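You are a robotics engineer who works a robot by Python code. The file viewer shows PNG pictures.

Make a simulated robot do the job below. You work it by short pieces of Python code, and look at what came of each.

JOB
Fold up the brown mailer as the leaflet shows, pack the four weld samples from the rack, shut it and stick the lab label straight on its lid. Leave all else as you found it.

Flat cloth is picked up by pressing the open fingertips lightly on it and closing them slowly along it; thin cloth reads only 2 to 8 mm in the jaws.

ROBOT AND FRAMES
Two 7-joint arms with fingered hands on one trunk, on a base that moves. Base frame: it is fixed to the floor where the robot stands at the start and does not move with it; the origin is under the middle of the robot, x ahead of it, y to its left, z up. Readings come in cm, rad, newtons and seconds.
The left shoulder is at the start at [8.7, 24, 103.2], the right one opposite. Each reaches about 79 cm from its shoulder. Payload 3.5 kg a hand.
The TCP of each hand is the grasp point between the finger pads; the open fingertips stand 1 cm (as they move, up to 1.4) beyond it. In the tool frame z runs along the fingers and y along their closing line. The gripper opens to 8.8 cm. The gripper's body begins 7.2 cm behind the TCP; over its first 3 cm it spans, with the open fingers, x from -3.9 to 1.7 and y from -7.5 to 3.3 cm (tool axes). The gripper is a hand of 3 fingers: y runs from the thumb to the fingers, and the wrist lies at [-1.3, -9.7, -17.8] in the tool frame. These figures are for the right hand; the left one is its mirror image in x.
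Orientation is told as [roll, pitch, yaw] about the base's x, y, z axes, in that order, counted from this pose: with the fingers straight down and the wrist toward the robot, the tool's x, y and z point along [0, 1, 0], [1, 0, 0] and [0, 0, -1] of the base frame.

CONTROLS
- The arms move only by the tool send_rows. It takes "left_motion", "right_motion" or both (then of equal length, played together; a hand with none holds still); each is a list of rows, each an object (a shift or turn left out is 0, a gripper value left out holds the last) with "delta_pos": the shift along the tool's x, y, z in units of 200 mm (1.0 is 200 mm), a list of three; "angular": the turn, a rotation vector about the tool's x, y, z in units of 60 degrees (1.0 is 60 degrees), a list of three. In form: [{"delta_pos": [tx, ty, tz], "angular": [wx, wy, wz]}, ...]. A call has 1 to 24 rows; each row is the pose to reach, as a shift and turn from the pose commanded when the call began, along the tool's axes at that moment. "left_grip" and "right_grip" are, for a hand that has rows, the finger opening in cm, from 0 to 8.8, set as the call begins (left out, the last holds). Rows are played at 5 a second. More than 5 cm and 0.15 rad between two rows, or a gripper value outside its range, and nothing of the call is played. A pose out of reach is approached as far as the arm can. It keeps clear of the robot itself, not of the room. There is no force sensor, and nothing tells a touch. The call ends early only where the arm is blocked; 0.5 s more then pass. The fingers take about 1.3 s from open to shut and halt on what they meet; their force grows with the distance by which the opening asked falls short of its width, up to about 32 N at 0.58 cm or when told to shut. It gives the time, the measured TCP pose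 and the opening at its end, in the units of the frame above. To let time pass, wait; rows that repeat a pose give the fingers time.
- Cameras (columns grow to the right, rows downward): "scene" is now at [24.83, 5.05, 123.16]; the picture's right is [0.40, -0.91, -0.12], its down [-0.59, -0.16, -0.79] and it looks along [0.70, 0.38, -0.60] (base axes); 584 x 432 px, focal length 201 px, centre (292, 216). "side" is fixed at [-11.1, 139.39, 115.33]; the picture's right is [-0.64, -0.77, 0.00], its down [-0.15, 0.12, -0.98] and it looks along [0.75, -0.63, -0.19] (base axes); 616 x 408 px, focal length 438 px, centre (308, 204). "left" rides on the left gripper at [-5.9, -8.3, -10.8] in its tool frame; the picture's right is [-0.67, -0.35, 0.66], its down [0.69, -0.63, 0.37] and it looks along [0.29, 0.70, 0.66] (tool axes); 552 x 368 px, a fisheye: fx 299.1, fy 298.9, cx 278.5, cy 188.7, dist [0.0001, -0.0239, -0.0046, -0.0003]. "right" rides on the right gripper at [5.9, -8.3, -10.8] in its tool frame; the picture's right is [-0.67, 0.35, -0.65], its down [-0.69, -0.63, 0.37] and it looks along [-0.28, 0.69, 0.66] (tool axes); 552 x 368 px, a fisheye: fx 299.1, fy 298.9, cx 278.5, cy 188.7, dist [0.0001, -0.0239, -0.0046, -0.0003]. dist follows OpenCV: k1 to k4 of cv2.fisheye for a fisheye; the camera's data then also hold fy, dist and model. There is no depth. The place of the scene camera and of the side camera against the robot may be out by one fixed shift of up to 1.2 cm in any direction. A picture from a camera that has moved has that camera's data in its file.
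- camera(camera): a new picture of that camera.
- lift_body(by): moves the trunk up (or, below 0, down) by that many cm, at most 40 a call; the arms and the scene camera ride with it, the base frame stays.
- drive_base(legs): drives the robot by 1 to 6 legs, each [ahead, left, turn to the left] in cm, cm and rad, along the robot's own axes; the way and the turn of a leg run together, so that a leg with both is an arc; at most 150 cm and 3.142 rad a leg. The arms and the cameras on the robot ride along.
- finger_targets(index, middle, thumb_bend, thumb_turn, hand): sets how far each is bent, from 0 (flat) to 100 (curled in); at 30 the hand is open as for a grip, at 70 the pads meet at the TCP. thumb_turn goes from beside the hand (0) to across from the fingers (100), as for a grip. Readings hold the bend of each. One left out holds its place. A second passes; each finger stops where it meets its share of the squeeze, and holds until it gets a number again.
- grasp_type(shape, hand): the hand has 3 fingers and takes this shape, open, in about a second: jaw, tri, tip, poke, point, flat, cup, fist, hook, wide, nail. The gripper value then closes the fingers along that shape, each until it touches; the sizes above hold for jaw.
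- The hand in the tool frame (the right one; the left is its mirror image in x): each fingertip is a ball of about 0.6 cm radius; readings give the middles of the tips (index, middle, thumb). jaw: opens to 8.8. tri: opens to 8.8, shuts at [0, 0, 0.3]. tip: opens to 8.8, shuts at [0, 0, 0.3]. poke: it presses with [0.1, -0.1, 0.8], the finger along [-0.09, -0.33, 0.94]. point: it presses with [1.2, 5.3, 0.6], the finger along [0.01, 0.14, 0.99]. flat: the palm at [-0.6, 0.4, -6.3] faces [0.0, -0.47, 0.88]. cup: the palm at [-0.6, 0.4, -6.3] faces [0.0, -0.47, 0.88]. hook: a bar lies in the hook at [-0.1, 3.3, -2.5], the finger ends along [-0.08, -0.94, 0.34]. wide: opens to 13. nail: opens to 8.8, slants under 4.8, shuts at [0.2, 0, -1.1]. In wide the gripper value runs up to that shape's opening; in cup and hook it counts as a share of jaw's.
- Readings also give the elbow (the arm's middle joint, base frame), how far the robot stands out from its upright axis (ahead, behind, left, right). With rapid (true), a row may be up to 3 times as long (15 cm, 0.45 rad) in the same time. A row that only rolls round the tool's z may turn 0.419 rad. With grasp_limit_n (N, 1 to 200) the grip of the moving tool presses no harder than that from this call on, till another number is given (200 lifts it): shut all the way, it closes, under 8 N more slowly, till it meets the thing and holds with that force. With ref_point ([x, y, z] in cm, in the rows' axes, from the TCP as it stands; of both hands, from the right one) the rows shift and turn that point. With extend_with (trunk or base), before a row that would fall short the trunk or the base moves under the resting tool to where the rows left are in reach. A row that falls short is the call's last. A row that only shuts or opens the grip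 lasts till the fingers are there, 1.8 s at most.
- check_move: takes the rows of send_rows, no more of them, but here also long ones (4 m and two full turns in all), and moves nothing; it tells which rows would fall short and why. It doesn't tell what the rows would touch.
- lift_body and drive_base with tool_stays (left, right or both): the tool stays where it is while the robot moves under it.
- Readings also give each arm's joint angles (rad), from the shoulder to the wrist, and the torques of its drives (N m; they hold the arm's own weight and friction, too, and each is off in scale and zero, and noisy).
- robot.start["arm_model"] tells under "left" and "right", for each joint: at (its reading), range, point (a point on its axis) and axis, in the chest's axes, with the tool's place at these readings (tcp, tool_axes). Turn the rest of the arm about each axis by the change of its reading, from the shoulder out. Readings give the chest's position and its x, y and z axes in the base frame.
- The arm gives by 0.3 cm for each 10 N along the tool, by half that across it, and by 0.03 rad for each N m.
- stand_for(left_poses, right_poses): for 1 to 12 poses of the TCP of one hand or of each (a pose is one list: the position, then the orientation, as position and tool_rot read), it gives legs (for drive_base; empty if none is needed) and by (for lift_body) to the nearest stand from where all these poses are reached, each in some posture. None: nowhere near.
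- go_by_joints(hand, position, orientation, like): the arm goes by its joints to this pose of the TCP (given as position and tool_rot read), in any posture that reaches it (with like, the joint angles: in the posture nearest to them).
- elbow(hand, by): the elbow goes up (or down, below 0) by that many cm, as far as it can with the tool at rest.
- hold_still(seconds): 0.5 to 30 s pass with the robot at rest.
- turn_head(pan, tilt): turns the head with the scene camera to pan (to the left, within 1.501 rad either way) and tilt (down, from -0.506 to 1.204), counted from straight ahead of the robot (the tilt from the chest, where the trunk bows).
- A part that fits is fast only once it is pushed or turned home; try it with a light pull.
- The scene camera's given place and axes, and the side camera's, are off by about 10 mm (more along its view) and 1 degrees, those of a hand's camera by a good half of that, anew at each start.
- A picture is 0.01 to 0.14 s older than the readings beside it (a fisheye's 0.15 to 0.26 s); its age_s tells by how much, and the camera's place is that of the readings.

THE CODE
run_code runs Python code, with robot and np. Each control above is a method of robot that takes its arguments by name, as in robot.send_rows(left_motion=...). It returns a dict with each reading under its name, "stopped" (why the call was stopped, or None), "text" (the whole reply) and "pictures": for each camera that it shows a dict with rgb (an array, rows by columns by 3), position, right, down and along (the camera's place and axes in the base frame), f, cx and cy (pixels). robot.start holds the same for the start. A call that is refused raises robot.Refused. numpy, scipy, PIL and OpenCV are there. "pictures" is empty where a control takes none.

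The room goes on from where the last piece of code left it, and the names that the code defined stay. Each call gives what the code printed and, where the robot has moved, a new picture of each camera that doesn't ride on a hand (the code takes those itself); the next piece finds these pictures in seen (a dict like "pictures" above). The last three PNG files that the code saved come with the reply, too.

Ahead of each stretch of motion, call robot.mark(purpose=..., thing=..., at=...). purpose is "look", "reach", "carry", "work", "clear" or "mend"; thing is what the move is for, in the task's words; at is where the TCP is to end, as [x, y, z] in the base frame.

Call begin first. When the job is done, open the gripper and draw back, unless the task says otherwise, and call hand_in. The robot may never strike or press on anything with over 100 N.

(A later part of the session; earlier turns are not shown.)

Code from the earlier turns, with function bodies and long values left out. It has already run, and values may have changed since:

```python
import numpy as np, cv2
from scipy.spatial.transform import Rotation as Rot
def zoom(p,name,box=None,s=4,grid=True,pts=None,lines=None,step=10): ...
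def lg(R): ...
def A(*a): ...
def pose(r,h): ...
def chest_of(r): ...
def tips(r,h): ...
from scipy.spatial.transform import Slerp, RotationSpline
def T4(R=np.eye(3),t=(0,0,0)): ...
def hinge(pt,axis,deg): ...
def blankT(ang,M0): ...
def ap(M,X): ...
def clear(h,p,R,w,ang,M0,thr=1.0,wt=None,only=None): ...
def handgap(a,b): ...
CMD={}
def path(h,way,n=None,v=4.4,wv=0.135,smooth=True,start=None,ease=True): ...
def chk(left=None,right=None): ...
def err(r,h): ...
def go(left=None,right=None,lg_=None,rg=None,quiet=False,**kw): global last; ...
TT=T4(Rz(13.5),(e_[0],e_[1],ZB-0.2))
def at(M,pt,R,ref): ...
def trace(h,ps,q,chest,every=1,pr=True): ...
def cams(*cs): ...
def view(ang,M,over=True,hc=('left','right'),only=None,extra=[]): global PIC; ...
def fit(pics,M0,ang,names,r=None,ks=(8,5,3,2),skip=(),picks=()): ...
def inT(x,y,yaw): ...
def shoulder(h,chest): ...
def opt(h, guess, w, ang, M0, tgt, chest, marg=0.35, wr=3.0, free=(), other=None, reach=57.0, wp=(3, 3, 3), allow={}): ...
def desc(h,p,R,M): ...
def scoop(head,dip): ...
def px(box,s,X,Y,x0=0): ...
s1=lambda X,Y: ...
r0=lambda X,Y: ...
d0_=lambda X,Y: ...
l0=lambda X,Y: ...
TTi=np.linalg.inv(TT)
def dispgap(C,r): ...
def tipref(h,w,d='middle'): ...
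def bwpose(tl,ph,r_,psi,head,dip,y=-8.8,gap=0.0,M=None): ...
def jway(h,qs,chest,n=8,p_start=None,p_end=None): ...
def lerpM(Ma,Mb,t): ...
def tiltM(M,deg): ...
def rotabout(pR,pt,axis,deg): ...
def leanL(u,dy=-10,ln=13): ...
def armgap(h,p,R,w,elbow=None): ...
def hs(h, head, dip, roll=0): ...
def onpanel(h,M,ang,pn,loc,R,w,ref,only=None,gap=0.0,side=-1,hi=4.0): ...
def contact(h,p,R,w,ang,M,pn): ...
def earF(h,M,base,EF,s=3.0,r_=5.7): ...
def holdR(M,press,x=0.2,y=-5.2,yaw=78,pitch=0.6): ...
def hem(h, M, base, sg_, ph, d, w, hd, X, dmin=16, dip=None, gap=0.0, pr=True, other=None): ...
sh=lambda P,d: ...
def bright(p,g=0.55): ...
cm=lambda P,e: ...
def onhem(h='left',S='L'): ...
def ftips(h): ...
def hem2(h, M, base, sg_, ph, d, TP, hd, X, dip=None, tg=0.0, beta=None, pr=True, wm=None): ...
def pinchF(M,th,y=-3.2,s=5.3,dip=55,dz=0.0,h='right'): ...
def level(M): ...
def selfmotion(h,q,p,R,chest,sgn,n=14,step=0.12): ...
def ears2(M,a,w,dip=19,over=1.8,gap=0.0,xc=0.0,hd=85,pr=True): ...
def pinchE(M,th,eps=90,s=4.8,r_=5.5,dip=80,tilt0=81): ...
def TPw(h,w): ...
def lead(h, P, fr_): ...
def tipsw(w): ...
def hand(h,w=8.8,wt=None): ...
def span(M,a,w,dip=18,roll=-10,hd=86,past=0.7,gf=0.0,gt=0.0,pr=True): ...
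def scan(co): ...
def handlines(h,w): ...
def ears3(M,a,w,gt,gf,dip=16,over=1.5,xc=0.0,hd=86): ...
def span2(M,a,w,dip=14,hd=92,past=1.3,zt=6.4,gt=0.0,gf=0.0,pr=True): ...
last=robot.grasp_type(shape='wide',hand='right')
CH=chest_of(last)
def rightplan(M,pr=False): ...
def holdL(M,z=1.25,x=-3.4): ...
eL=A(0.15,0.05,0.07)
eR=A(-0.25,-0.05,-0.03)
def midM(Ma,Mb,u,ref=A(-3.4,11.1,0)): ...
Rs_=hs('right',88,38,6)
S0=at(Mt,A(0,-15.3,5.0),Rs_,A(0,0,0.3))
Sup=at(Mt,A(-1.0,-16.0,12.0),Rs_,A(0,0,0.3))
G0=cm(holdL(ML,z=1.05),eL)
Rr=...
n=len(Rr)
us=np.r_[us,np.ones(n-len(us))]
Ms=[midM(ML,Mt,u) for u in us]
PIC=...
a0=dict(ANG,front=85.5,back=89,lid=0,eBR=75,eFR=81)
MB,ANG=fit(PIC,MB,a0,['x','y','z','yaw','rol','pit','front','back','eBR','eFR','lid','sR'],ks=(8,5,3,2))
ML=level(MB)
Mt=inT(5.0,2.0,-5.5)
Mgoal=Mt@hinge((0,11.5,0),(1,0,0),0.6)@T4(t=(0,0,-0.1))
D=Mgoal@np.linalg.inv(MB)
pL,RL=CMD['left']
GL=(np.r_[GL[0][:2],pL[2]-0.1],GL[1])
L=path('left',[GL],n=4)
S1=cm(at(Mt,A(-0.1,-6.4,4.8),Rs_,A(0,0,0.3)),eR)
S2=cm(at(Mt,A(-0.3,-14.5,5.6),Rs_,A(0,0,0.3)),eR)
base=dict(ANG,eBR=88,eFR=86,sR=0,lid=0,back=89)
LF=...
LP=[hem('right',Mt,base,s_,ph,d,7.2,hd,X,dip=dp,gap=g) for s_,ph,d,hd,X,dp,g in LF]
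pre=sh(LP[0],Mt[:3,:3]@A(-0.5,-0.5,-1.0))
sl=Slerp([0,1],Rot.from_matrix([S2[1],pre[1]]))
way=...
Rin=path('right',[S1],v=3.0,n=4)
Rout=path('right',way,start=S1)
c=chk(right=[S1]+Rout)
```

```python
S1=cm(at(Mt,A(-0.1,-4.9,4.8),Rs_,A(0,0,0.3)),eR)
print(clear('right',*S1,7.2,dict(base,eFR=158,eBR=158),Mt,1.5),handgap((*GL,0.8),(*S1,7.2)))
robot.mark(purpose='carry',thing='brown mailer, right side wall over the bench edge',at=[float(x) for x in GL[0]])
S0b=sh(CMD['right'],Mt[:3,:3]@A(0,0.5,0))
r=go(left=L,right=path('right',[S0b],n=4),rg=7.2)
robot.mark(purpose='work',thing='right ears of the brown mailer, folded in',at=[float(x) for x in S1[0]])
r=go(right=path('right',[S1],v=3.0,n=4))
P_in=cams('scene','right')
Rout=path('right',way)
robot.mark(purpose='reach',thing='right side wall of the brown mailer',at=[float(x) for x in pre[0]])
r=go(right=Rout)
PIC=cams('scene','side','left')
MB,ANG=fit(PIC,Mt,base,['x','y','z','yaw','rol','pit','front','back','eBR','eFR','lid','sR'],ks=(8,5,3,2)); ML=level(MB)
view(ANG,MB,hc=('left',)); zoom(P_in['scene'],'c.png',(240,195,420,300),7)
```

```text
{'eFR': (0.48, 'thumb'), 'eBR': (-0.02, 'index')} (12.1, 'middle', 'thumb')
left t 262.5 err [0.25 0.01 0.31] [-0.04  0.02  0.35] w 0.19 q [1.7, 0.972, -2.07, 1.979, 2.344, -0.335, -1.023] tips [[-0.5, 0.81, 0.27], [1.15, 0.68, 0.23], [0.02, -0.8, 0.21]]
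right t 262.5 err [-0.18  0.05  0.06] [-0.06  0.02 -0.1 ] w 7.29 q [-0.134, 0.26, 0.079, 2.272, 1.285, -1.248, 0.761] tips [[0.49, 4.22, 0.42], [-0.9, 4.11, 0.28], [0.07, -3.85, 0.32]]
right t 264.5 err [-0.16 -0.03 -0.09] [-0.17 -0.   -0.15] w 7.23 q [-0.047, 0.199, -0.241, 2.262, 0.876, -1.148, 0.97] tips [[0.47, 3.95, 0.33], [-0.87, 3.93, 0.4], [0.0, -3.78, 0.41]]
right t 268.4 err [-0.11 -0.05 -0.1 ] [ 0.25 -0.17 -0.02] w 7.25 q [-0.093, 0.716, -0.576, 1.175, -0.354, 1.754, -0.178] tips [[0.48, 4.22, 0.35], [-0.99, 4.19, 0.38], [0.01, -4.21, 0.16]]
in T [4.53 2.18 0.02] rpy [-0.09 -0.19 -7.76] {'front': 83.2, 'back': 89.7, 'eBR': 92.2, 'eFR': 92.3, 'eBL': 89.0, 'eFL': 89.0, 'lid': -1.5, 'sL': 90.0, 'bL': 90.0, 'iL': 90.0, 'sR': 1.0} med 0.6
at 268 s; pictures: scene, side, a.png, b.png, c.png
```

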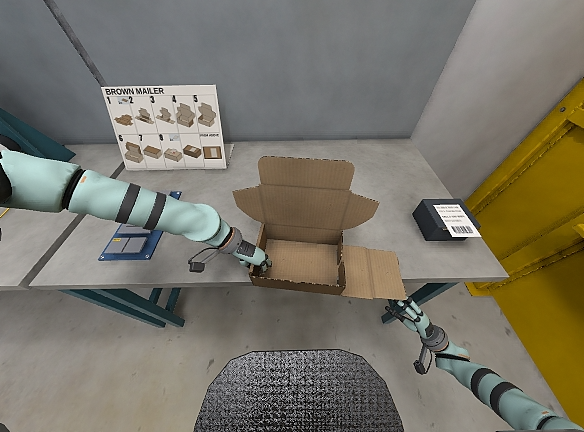

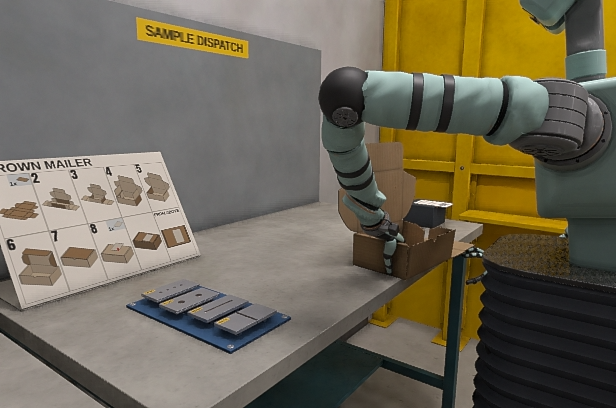

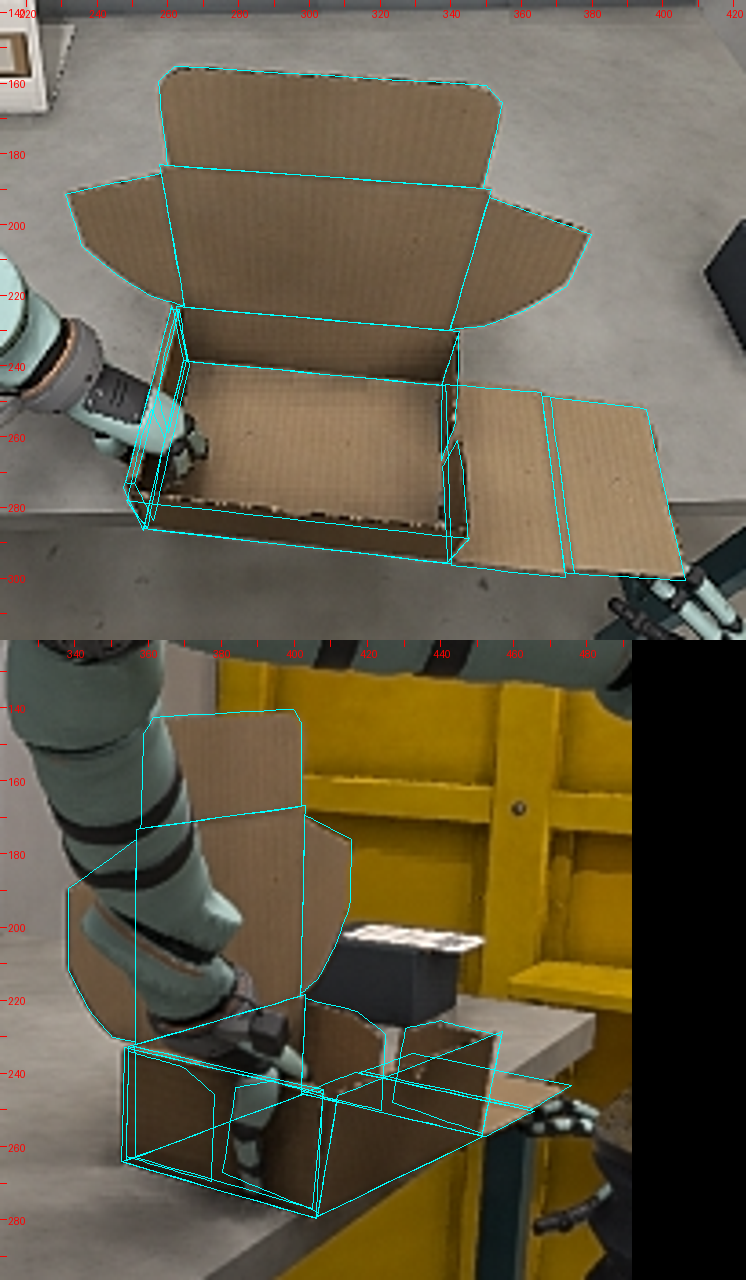

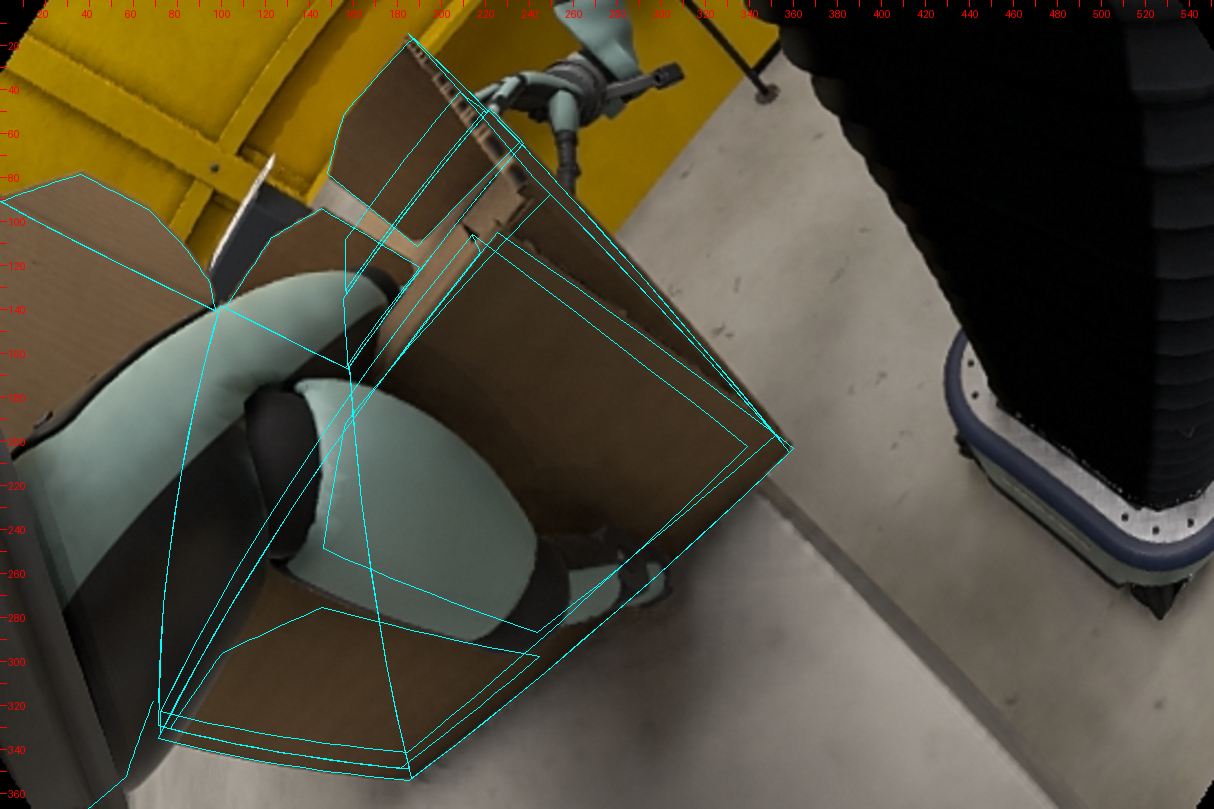

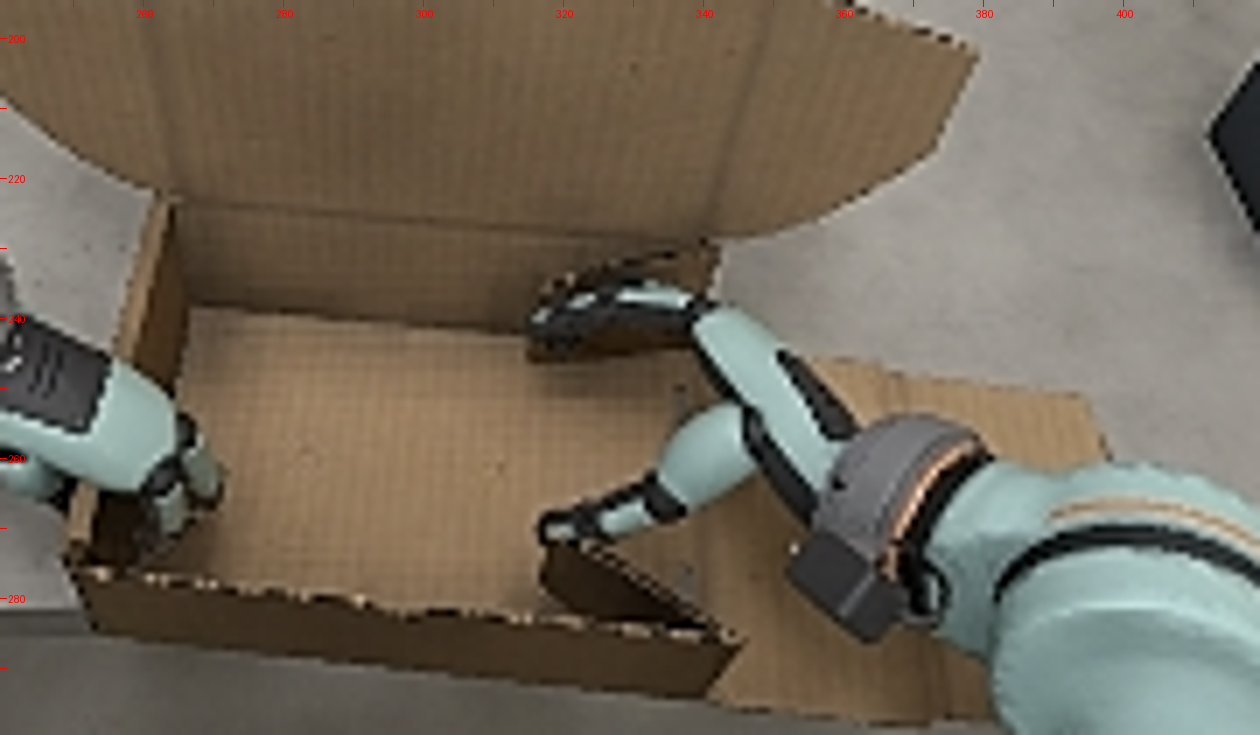

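```python
ANG['front']=85.5
base=dict(ANG,sR=0); eR=err(last,'right')[0]; CH=chest_of(last)
LF=[(0,0,5.6,50,-5.7,11,0.3),(16,12,5.8,50,-5.6,15,0),(39,20,6.1,54,-5.3,19,0),(60,27,6.3,64,-4.7,20,0),(76,32,6.5,74,-3.8,21,0)]
LP=[hem('right',ML,base,s_,ph,d,7.2,hd,X,dip=dp,gap=g) for s_,ph,d,hd,X,dp,g in LF]
rest=rightplan(ML)[5:]
c=chk(right=LP+rest)
Rr=path('right',[cm(P,eR) for P in LP],v=3.2)
q=trace('right',Rr+path('right',rest,start=Rr[-1]),np.array(last['right_joint angles']),CH,every=3)
print(len(Rr),ap(np.linalg.inv(ML),tips(last,'right')).round(1))
```

```text
(0, 0, 5.6, 7.2) dip 11 thumb gap 9.32 at 15.4 tcp [ -6.5 -26.3  -5.8] {'iR': (0.3, 'middle')} 
(16, 12, 5.8, 7.2) dip 15 thumb gap 7.09 at 13.8 tcp [ -6.6 -26.1   0.5] {'iR': (0.0, 'index')} 
(39, 20, 6.1, 7.2) dip 19 thumb gap 5.56 at 11.4 tcp [ -6.4 -23.2   6.4] {'iR': (-0.0, 'index')} 
(60, 27, 6.3, 7.2) dip 20 thumb gap 3.31 at 9.2 tcp [ -5.6 -18.3  10. ] {'iR': (-0.0, 'index')} 
(76, 32, 6.5, 7.2) dip 21 thumb gap 1.12 at 7.7 tcp [ -4.5 -13.7  11.1] {'iR': (0.0, 'index')} 
every row is in reach
right fingertips at the last pose, as now bent (base frame): [[52.7, 43.2, 81.2], [54.1, 43.2, 81.2], [53.3, 34.8, 80.8]]
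    0 e 0.0 0.00 [-0.15  0.73 -0.56  1.28 -0.3   1.67 -0.17] m 1.00 elb [-35. -39.  11.] wr [-19. -37. -12.]
    3 e 0.0 0.00 [-0.34  0.98 -0.46  1.79 -0.02  1.25 -0.07] m 0.72 elb [-39. -44.  18.] wr [-19. -37.  -2.]
    6 e 0.0 0.00 [-0.27  1.16 -0.48  2.08  0.15  0.96  0.03] m 0.43 elb [-35. -47.  21.] wr [-15. -34.   6.]
    9 e 0.0 0.00 [ 0.08  1.18 -0.68  2.09  0.09  0.84  0.26] m 0.42 elb [-28. -47.  21.] wr [ -9. -30.   9.]
    12 e 0.0 0.00 [ 0.48  1.29 -0.93  2.14  0.03  0.54  0.64] m 0.37 elb [-20. -48.  25.] wr [ -3. -27.  14.]
    15 e 0.0 0.00 [ 1.11  1.38 -1.49  2.27 -0.08  0.12  1.14] m 0.25 elb [-13. -46.  33.] wr [ -2. -23.  20.]
    18 e 0.0 0.00 [ 1.81  1.12 -2.19  2.23  0.18 -0.11  1.28] m 0.29 elb [ -5. -38.  42.] wr [ -0. -18.  22.]
    20 e 0.0 0.00 [ 1.7   1.1  -2.2   2.15  0.25 -0.11  1.12] m 0.37 elb [ -4. -38.  40.] wr [  0. -20.  18.]
10 [[ -5.1 -25.6  -3.2]
 [ -3.9 -26.5  -3.2]
 [ -5.8 -27.3 -11.4]]
at 268 s; pictures: scene, side
```

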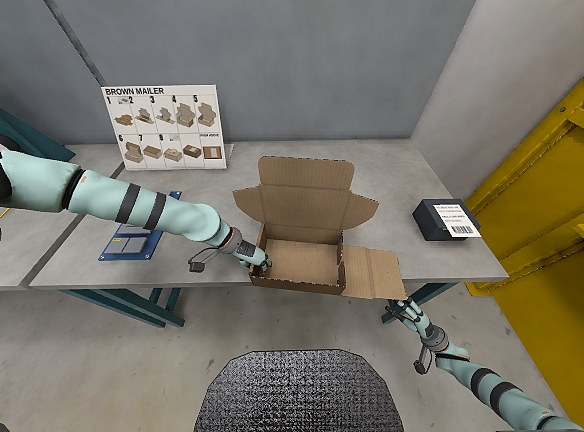

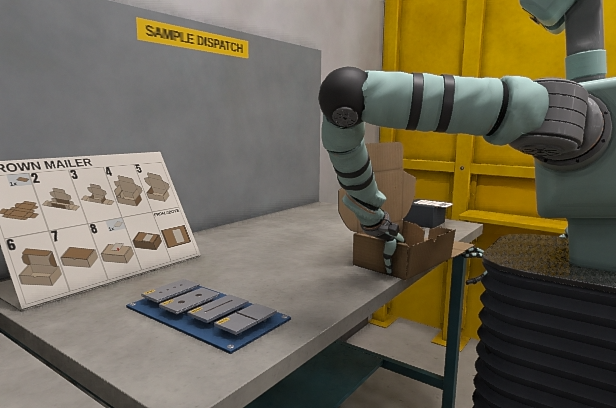

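```python
robot.mark(purpose='work',thing='right side wall of the brown mailer, folded up',at=[float(x) for x in LP[-1][0]])
r=go(right=Rr)
PIC=cams('scene','side','left','right')
MB,ANG=fit(PIC,MB,dict(ANG,sR=76,bR=16,iR=16),['x','y','z','yaw','rol','back','eBR','eFR','lid','sR','iR'],ks=(12,8,5,3,2)); ML=level(MB)
onhem('right','R'); view(ANG,MB)
```

```text
right t 271.3 err [-0.31 -0.11 -0.07] [ 0.04 -0.01 -0.27] w 7.13 q [0.019, 1.141, -0.614, 2.105, 0.021, 0.82, 0.321] tips [[0.53, 4.27, 0.32], [-1.01, 4.23, 0.3], [-0.01, -4.32, 0.24]]
in T [4.47 2.16 0.94] rpy [-4.73 -0.19 -8.02] {'front': 85.5, 'back': 89.0, 'eBR': 94.6, 'eFR': 97.6, 'eBL': 89.0, 'eFL': 89.0, 'lid': -0.5, 'sL': 90.0, 'bL': 90.0, 'iL': 90.0, 'sR': 82.6, 'bR': 16.0, 'iR': -5.2} med 0.57
tips on inner [[-4.51, 4.49, -0.9], [-3.04, 4.39, -1.35]] thumb on outer [-4.88  5.37 -3.4 ]
at 271 s; pictures: scene, side, a.png, b.png, c.png
```

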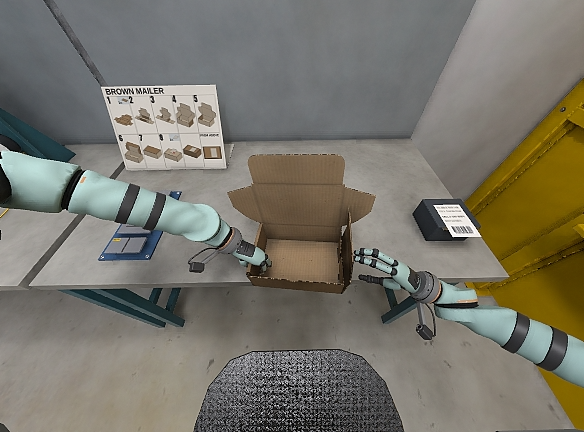

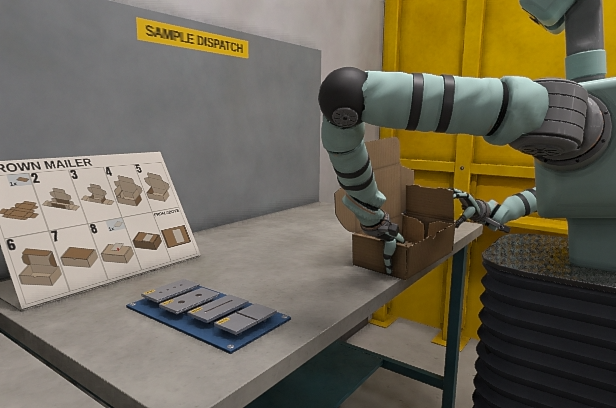

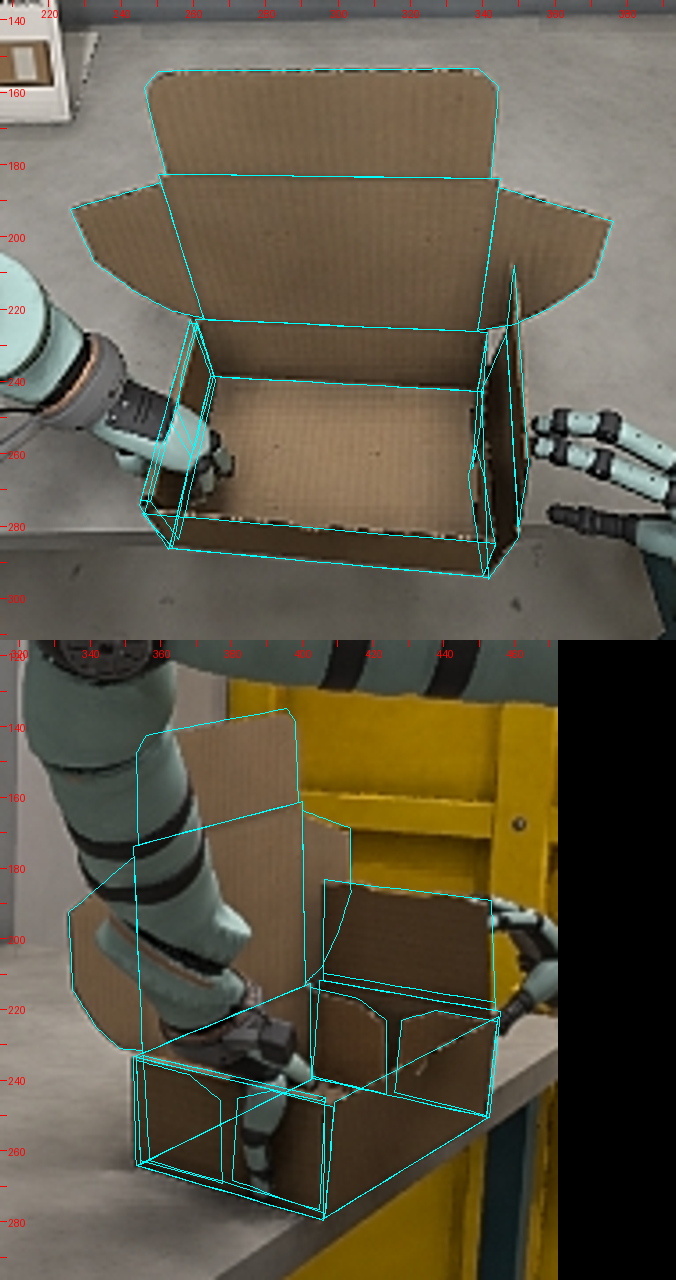

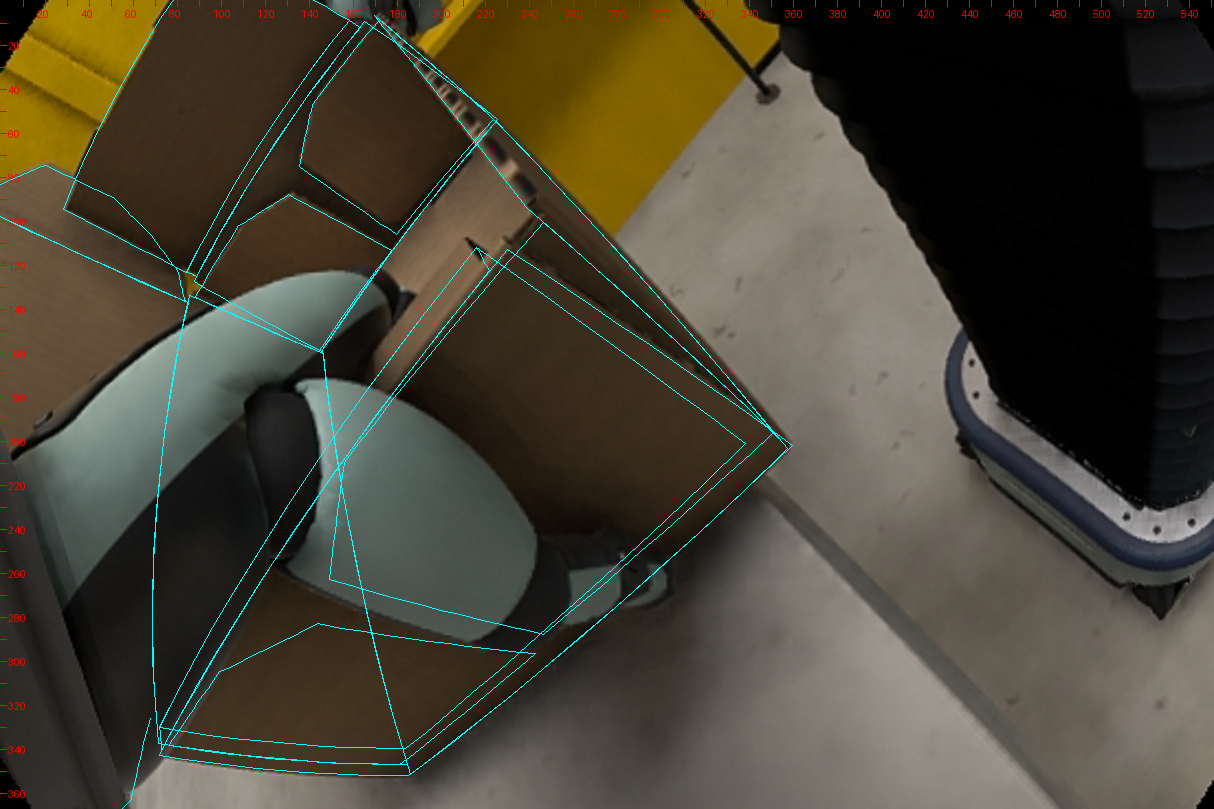

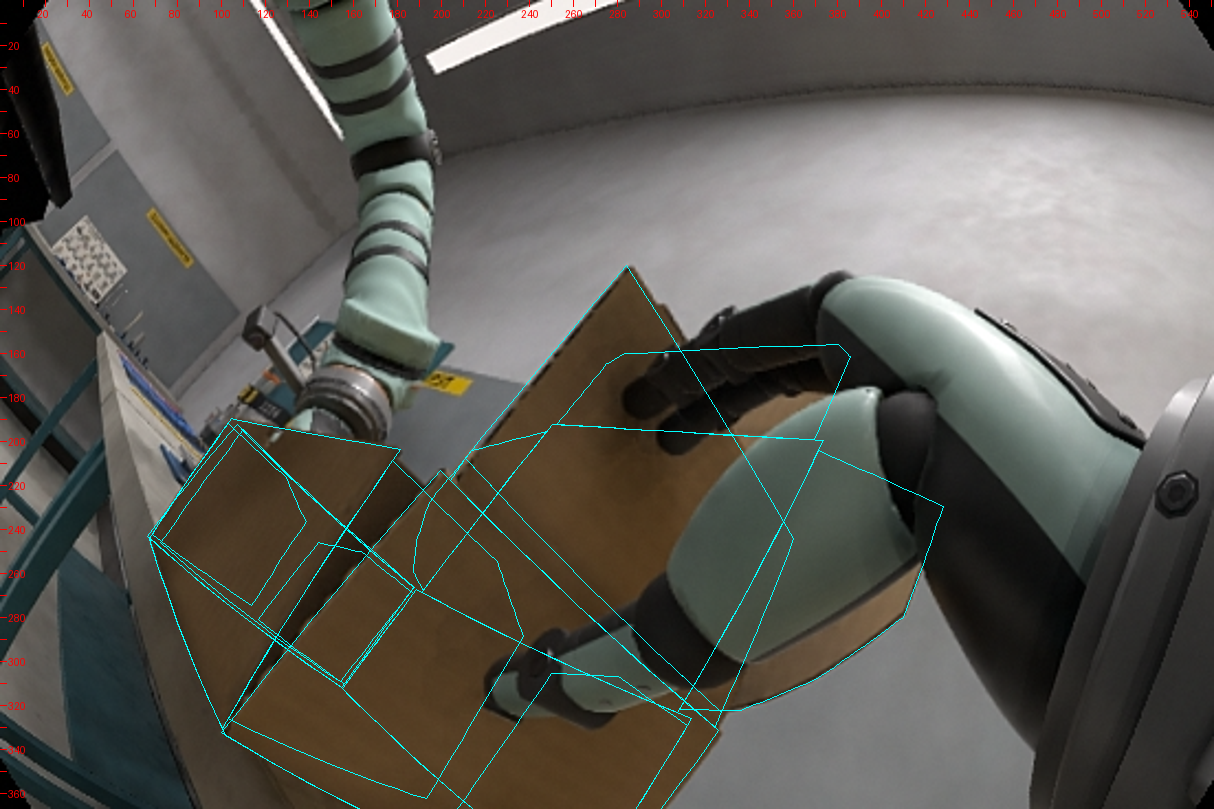

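```python
print(desc('left',*pose(last,'left'),MB),clear('left',*pose(last,'left'),0.4,ANG,MB,1.0))
# level box: turn about its left bottom edge
Q=TTi@MB; rol=Rot.from_matrix(Q[:3,:3]).as_euler('xyz',degrees=True)[0]
Mlev=level(MB@hinge((0,11.5,0),(1,0,0),-rol)); print((TTi@Mlev)[:3,3])
D=MB@hinge((0,11.5,0),(1,0,0),-rol+0.8)@np.linalg.inv(MB); pL,RL=CMD['left']; GL=(ap(D,pL),D[:3,:3]@RL); c=chk(left=[GL])
base=dict(ANG,eBR=90,eFR=90); TP=TPw('right',7.2)
for d in (4.8,5.6):
    for s_,ph,hd,X in [(88,20,76,-3.7),(91,38,79,-3.4),(91,58,82,-3.0),(91,80,84,-2.7),(90,98,85,-2.5)]:
        P=hem2('right',Mlev,base,s_,ph,d,TP,hd,X,tg=0.25)
print(ap(np.linalg.inv(Mlev),CMD['right'][0]),desc('right',*CMD['right'],Mlev))
```

```text
('head 98 dip 86 y', array([-0.01, -1.  , -0.07]), 'wr', array([ 5., 23., 19.])) {'base': (0.27, 'middle'), 'eFL': (-0.0, 'thumb'), 'sL': (-0.29, 'thumb'), 'bL': (0.13, 'palm'), 'iL': (-0.06, 'index'), 'table': (0.43, 'thumb')}
[4.47 2.12 0.1 ]
every row is in reach
left fingertips at the last pose, as now bent (base frame): [[48.8, 60.1, 80.7], [50.3, 60.1, 80.8], [49.3, 61.7, 80.9]]
(88, 20, 4.8) dip 11 thumb gap 0.26 at 5.3 tcp [ -4.14 -11.88   9.43] {'sR': (0.25, 'thumb'), 'iR': (0.01, 'index')}
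(91, 38, 4.8) dip 26 thumb gap 0.26 at 5.3 tcp [ -3.97 -10.59   9.19] {'sR': (0.24, 'thumb'), 'iR': (0.01, 'index')}
(91, 58, 4.8) dip 37 thumb gap 0.26 at 5.0 tcp [-3.56 -9.86  8.49] {'sR': (0.22, 'thumb'), 'iR': (0.0, 'index')}
(91, 80, 4.8) dip 46 thumb gap 0.28 at 4.2 tcp [-3.22 -9.35  7.25] {'sR': (0.23, 'thumb'), 'iR': (-0.0, 'middle')}
(90, 98, 4.8) dip 48 thumb gap 0.26 at 3.0 tcp [-2.97 -9.31  5.89] {'sR': (0.22, 'thumb'), 'iR': (-0.01, 'middle')}
(88, 20, 5.6) dip 13 thumb gap 0.26 at 6.1 tcp [ -4.17 -11.77  10.23] {'sR': (0.25, 'thumb'), 'iR': (0.01, 'index')}
(91, 38, 5.6) dip 30 thumb gap 0.28 at 6.2 tcp [ -4.02 -10.33   9.96] {'sR': (0.25, 'thumb'), 'iR': (0.01, 'index')}
(91, 58, 5.6) dip 43 thumb gap 0.27 at 6.0 tcp [-3.61 -9.49  9.21] {'sR': (0.23, 'thumb'), 'iR': (0.01, 'index')}
(91, 80, 5.6) dip 54 thumb gap 0.26 at 5.3 tcp [-3.25 -8.92  7.86] {'sR': (0.21, 'thumb'), 'iR': (0.0, 'middle')}
(90, 98, 5.6) dip 57 thumb gap 0.25 at 3.9 tcp [-3.   -8.88  6.33] {'sR': (0.2, 'thumb'), 'iR': (-0.0, 'middle')}
[ -4.23 -13.61  11.16] ('head 74 dip 21 y', array([0.1 , 0.34, 0.93]), 'wr', array([ -9., -30.,   9.]))
at 271 s; pictures: scene, side
```

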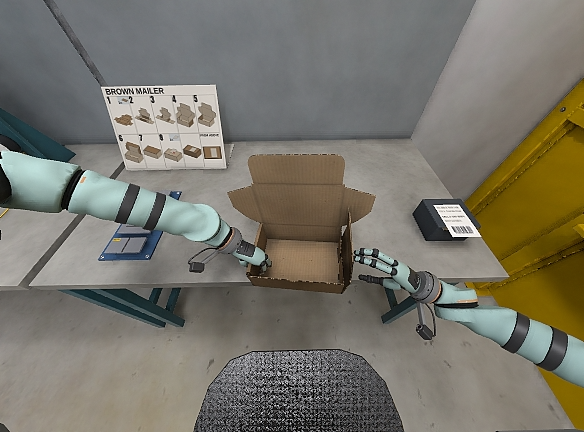

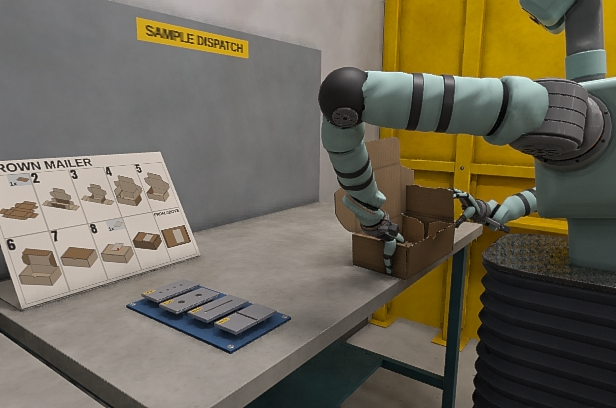

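```python
K=[hem2('right',Mlev,base,85,13,5.6,TP,75,-3.7,dip=20),hem2('right',Mlev,base,90,24,5.4,TP,77,-3.6,dip=24),hem2('right',Mlev,base,91,40,5.3,TP,79,-3.4,tg=0.4),hem2('right',Mlev,base,91,62,5.3,TP,82,-3.0,tg=0.35)]
eR=err(last,'right')[0]
Rr=path('right',[cm(K[0],eR)],n=3,ease=False)+path('right',[cm(P,eR) for P in K[1:]],v=1.6,wv=0.09,start=cm(K[0],eR),ease=False); L=path('left',[GL],n=3,ease=False); print(len(Rr))
c=chk(right=Rr)
if 'every row' in c['text']:
    robot.mark(purpose='work',thing='right inner wall of the brown mailer, rolled over',at=[float(x) for x in K[-1][0]])
    r=go(left=L,right=Rr)
    PIC=cams('scene','side','left','right')
    MB,ANG=fit(PIC,Mlev,dict(ANG,sR=91,bR=30,iR=30),['x','y','z','yaw','rol','front','back','eBR','eFR','lid','sR','iR'],ks=(12,8,5,3,2)); ML=level(MB)
    onhem('right','R'); view(ANG,MB)
```

```text
(85, 13, 5.6) dip 20 thumb gap 2.29 at 6.7 tcp [ -4.31 -13.69  10.46] {'iR': (0.03, 'index')}
(90, 24, 5.4) dip 24 thumb gap 1.09 at 6.3 tcp [ -4.21 -11.64  10.2 ] {'iR': (0.02, 'index')}
(91, 40, 5.3) dip 31 thumb gap 0.41 at 5.9 tcp [ -4.03 -10.4    9.66] {'sR': (0.38, 'thumb'), 'iR': (0.01, 'index')}
(91, 62, 5.3) dip 44 thumb gap 0.36 at 5.6 tcp [-3.61 -9.54  8.78] {'sR': (0.32, 'thumb'), 'iR': (0.01, 'index')}
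9
every row is in reach
right fingertips at the last pose, as now bent (base frame): [[50.9, 43.6, 91.8], [52.4, 43.5, 91.8], [51.1, 37.6, 85.7]]
left t 273.7 err [0.08 0.02 0.32] [-0.23 -0.07  0.11] w 0.23 q [1.834, 0.873, -2.206, 1.988, 2.286, -0.271, -0.904] tips [[-0.46, 0.54, 0.25], [1.0, 0.68, 0.3], [0.15, -0.87, 0.26]]
right t 273.7 err [-0.16  0.01  0.03] [ 0.12 -0.08 -0.13] w 7.09 q [0.485, 1.293, -0.967, 2.203, -0.012, 0.358, 0.742] tips [[0.53, 4.27, 0.32], [-1.01, 4.23, 0.3], [-0.01, -4.32, 0.24]]
in T [4.48 2.14 0.05] rpy [-0.19  0.   -8.18] {'front': 85.3, 'back': 88.9, 'eBR': 94.6, 'eFR': 93.5, 'eBL': 89.0, 'eFL': 89.0, 'lid': 0.2, 'sL': 90.0, 'bL': 90.0, 'iL': 90.0, 'sR': 92.3, 'bR': 30.0, 'iR': 30.0} med 0.56
tips on inner [[-3.51, 5.45, -0.77], [-1.99, 5.22, -0.88]] thumb on outer [-3.8   5.57 -1.11]
at 274 s; pictures: scene, side, a.png, b.png, c.png
```

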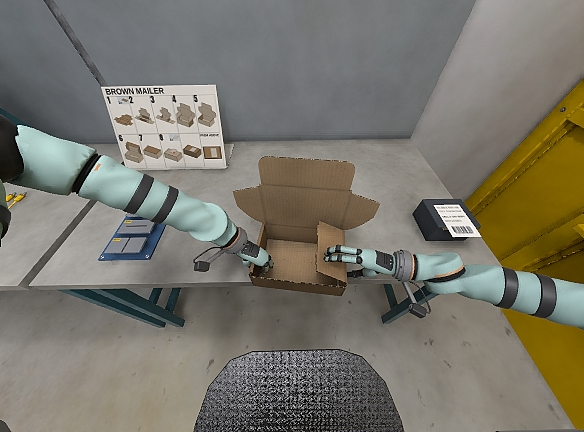

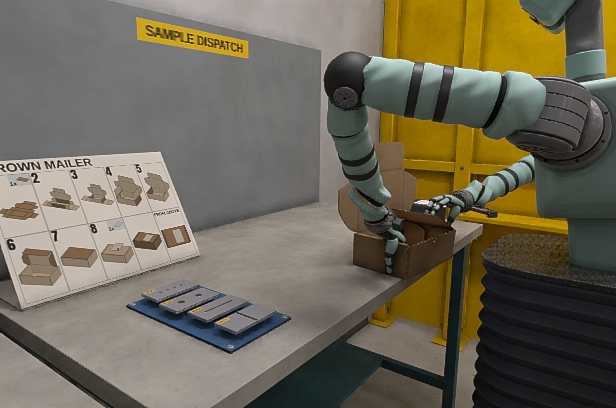

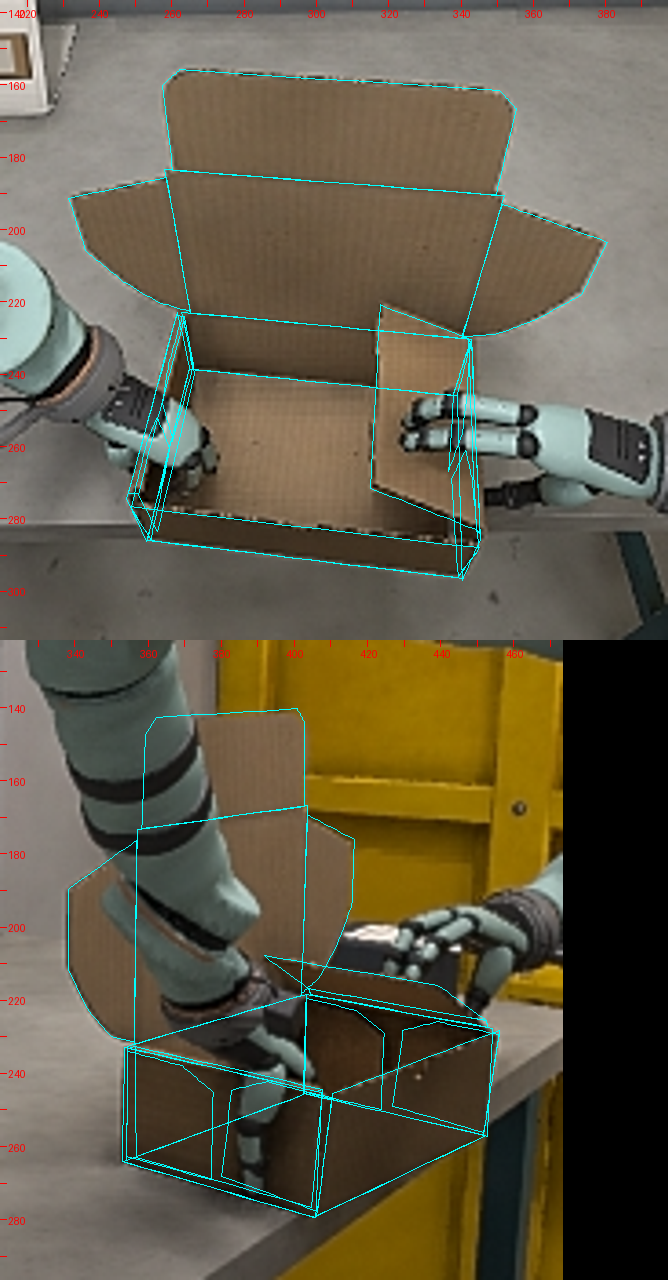

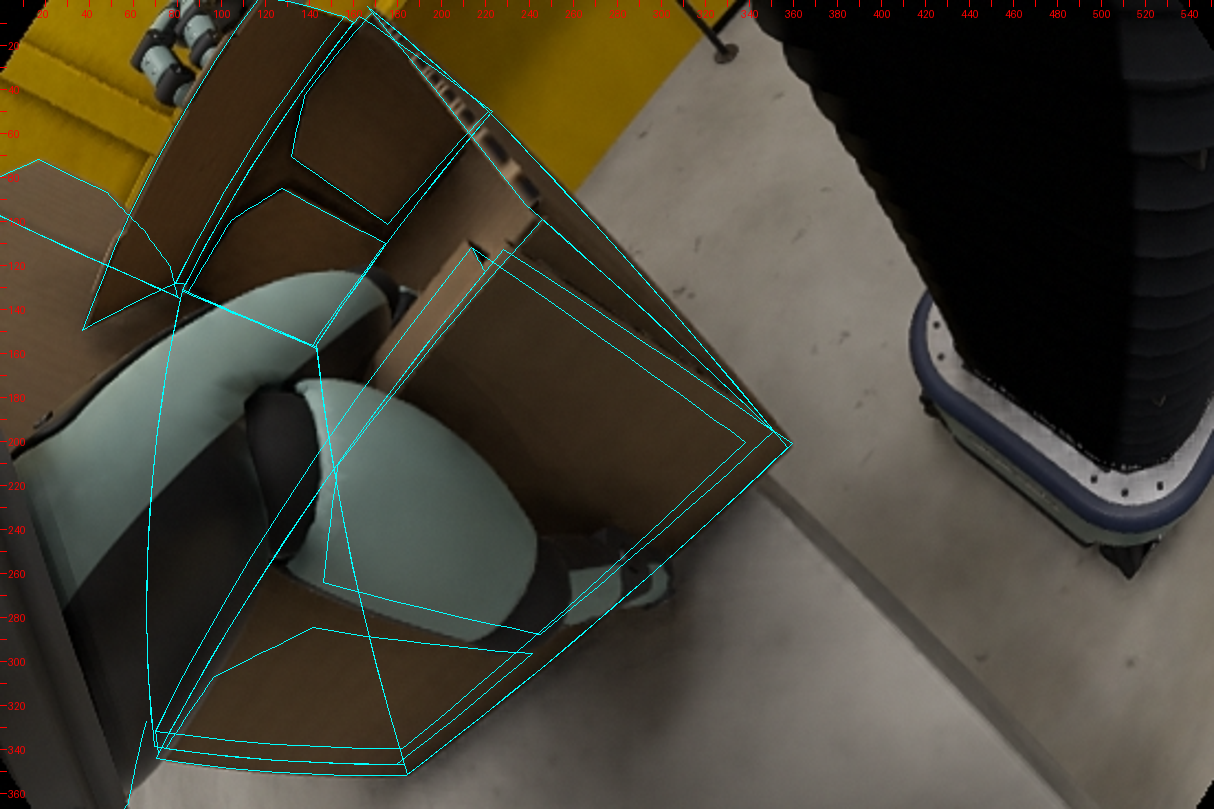

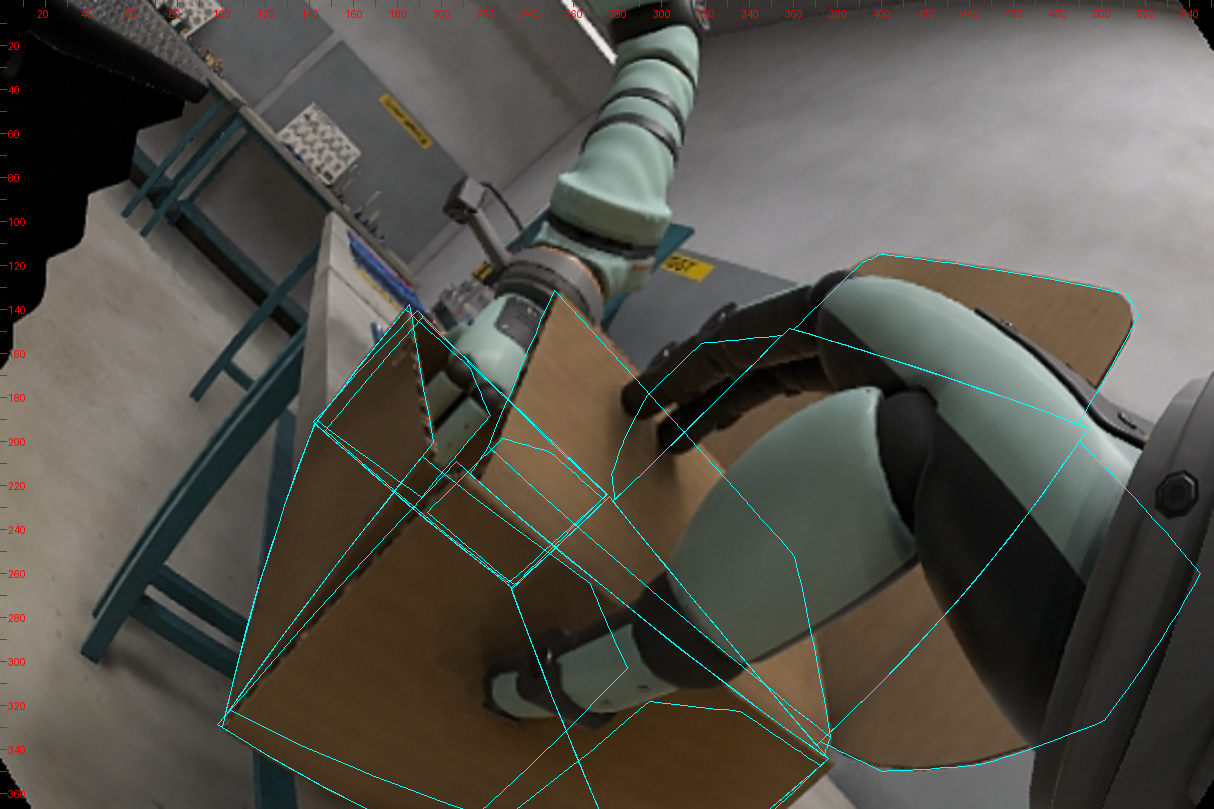

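```python
base=dict(ANG,eBR=91,eFR=91); eR=err(last,'right')[0]
TPm=np.array(last['right_fingertips'])
Ka=[hem2('right',ML,base,91,82,5.3,TPm,84,-2.8,tg=0.3),hem2('right',ML,base,90,102,5.4,TPm,85,-2.6,tg=0.15)]
for d in (5.2,5.6):
    Kb=hem2('right',ML,base,89.5,127,d,TPw('right',5.3),85,-2.5,tg=0.0)
    Kc=hem2('right',ML,base,89.5,152,d-0.1,TPw('right',3.2),86,-2.5,tg=0.0)
Kd=at(ML,A(-2.3,-11.1,2.3),hs('right',87,88,90),A(0,0,0.3)); Ke=at(ML,A(-2.3,-11.1,0.3),hs('right',87,88,90),A(0,0,0.3))
c=chk(right=Ka+[Kb,Kc,Kd,Ke])
print(handgap((*pose(last,'left'),0.4),(*Kd,0.8)))
```

```text
(91, 82, 5.3) dip 52 thumb gap 0.32 at 4.5 tcp [-3.41 -9.13  7.43] {'sR': (0.33, 'thumb'), 'iR': (0.04, 'middle')}
(90, 102, 5.4) dip 52 thumb gap 0.16 at 2.8 tcp [-3.15 -8.99  5.65] {'sR': (0.17, 'thumb'), 'iR': (0.03, 'middle')}
(89.5, 127, 5.2) dip 64 thumb gap 0.00 at 3.0 tcp [-2.95 -9.26  4.6 ] {'sR': (-0.04, 'thumb'), 'iR': (-0.0, 'middle')}
(89.5, 152, 5.1000000000000005) dip 79 thumb gap 0.00 at 3.2 tcp [-2.84 -9.95  3.91] {'sR': (-0.02, 'thumb'), 'iR': (0.0, 'middle')}
(89.5, 127, 5.6) dip 71 thumb gap 0.00 at 3.5 tcp [-2.96 -9.07  4.78] {'sR': (-0.04, 'thumb'), 'iR': (-0.0, 'middle')}
(89.5, 152, 5.5) dip 89 thumb gap -0.12 at 3.6 tcp [-2.84 -9.75  3.93] {'eFR': (0.32, 'thumb'), 'sR': (-0.15, 'thumb'), 'bR': (0.18, 'thumb'), 'iR': (0.01, 'middle')}
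every row is in reach
right fingertips at the last pose, as now bent (base frame): [[51.7, 43.1, 80.6], [53.2, 43.2, 80.6], [52.5, 34.6, 80.3]]
(14.6, 'middle', 'middle')
at 274 s; pictures: scene, side
```

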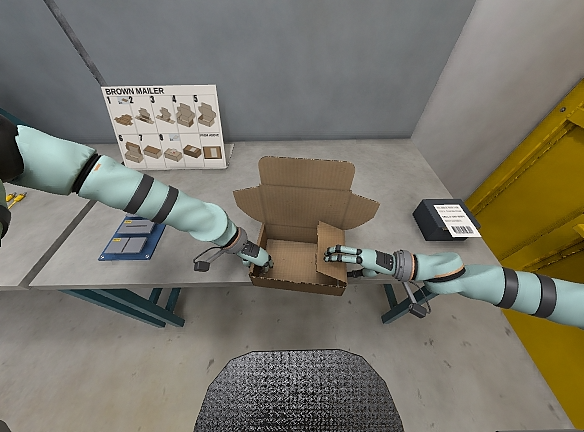

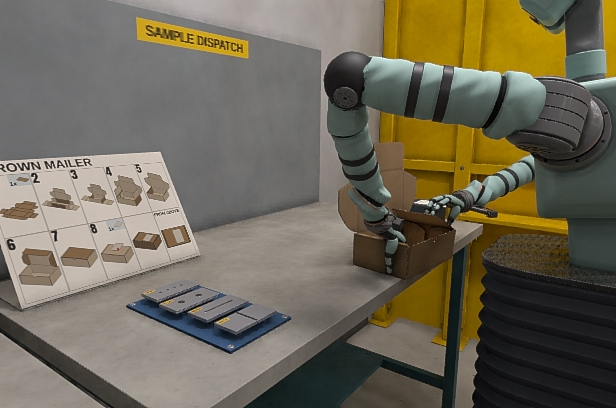

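```python
Ka=[hem2('right',ML,base,91,82,5.3,TPm,84,-2.8,tg=0.25),hem2('right',ML,base,90,102,5.3,TPm,85,-2.6,tg=-0.05)]
Kb=hem2('right',ML,base,89.5,127,5.2,TPw('right',5.3),85,-2.5,tg=0.0)
robot.mark(purpose='work',thing='right inner wall of the brown mailer, rolled down',at=[float(x) for x in Kb[0]])
r=go(right=path('right',[cm(P,eR) for P in Ka],v=1.2,wv=0.08,ease=False))
r=go(right=lead('right',cm(Kb,eR),[(.5,.4),(.85,.75),(1,1)]),rg=5.3,grasp_limit_n=9)
PIC=cams('scene','side','left','right'); TPn=ftips('right'); print(TPn)
MB,ANG=fit(PIC,MB,dict(ANG,sR=90,bR=63,iR=63),['x','y','z','yaw','rol','front','back','lid','sR','iR','bR'],ks=(10,6,4,2)); ML=level(MB)
onhem('right','R'); view(ANG,MB)
```

```text
(91, 82, 5.3) dip 51 thumb gap 0.27 at 4.5 tcp [-3.4 -9.1  7.4] {'sR': (0.29, 'thumb'), 'iR': (0.04, 'middle')}
(90, 102, 5.3) dip 49 thumb gap -0.05 at 2.5 tcp [-3.14 -8.95  5.48] {'eFR': (0.39, 'thumb'), 'sR': (-0.03, 'thumb'), 'iR': (0.03, 'middle')}
(89.5, 127, 5.2) dip 64 thumb gap 0.00 at 3.0 tcp [-2.95 -9.26  4.6 ] {'sR': (-0.04, 'thumb'), 'iR': (-0.0, 'middle')}
right t 274.9 err [-0.28  0.07  0.02] [0.04 0.13 0.09] w 7.29 q [0.639, 1.264, -1.152, 2.128, -0.086, 0.349, 0.803] tips [[0.51, 4.36, 0.42], [-0.84, 4.36, 0.33], [-0.03, -4.32, 0.17]]
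right t 276.1 err [-0.35  0.07 -0.01] [0.08 0.1  0.15] w 6.19 q [1.059, 1.318, -1.548, 2.208, -0.087, 0.091, 1.072] tips [[0.62, 3.63, 0.4], [-0.9, 3.74, 0.33], [-0.05, -3.45, 0.32]]
[[ 0.81  3.63  0.49]
 [-0.69  3.71  0.31]
 [ 0.24 -3.35  0.36]]
in T [4.47 2.16 0.07] rpy [-0.24 -0.   -8.23] {'front': 83.8, 'back': 89.4, 'eBR': 94.6, 'eFR': 93.5, 'eBL': 89.0, 'eFL': 89.0, 'lid': -0.4, 'sL': 90.0, 'bL': 90.0, 'iL': 90.0, 'sR': 90.4, 'bR': 98.5, 'iR': 19.9} med 0.58
tips on inner [[-3.44, 5.33, -0.57], [-1.92, 5.22, -0.63]] thumb on outer [-3.31  2.7  -0.77]
at 276 s; pictures: scene, side, a.png, b.png, c.png
```

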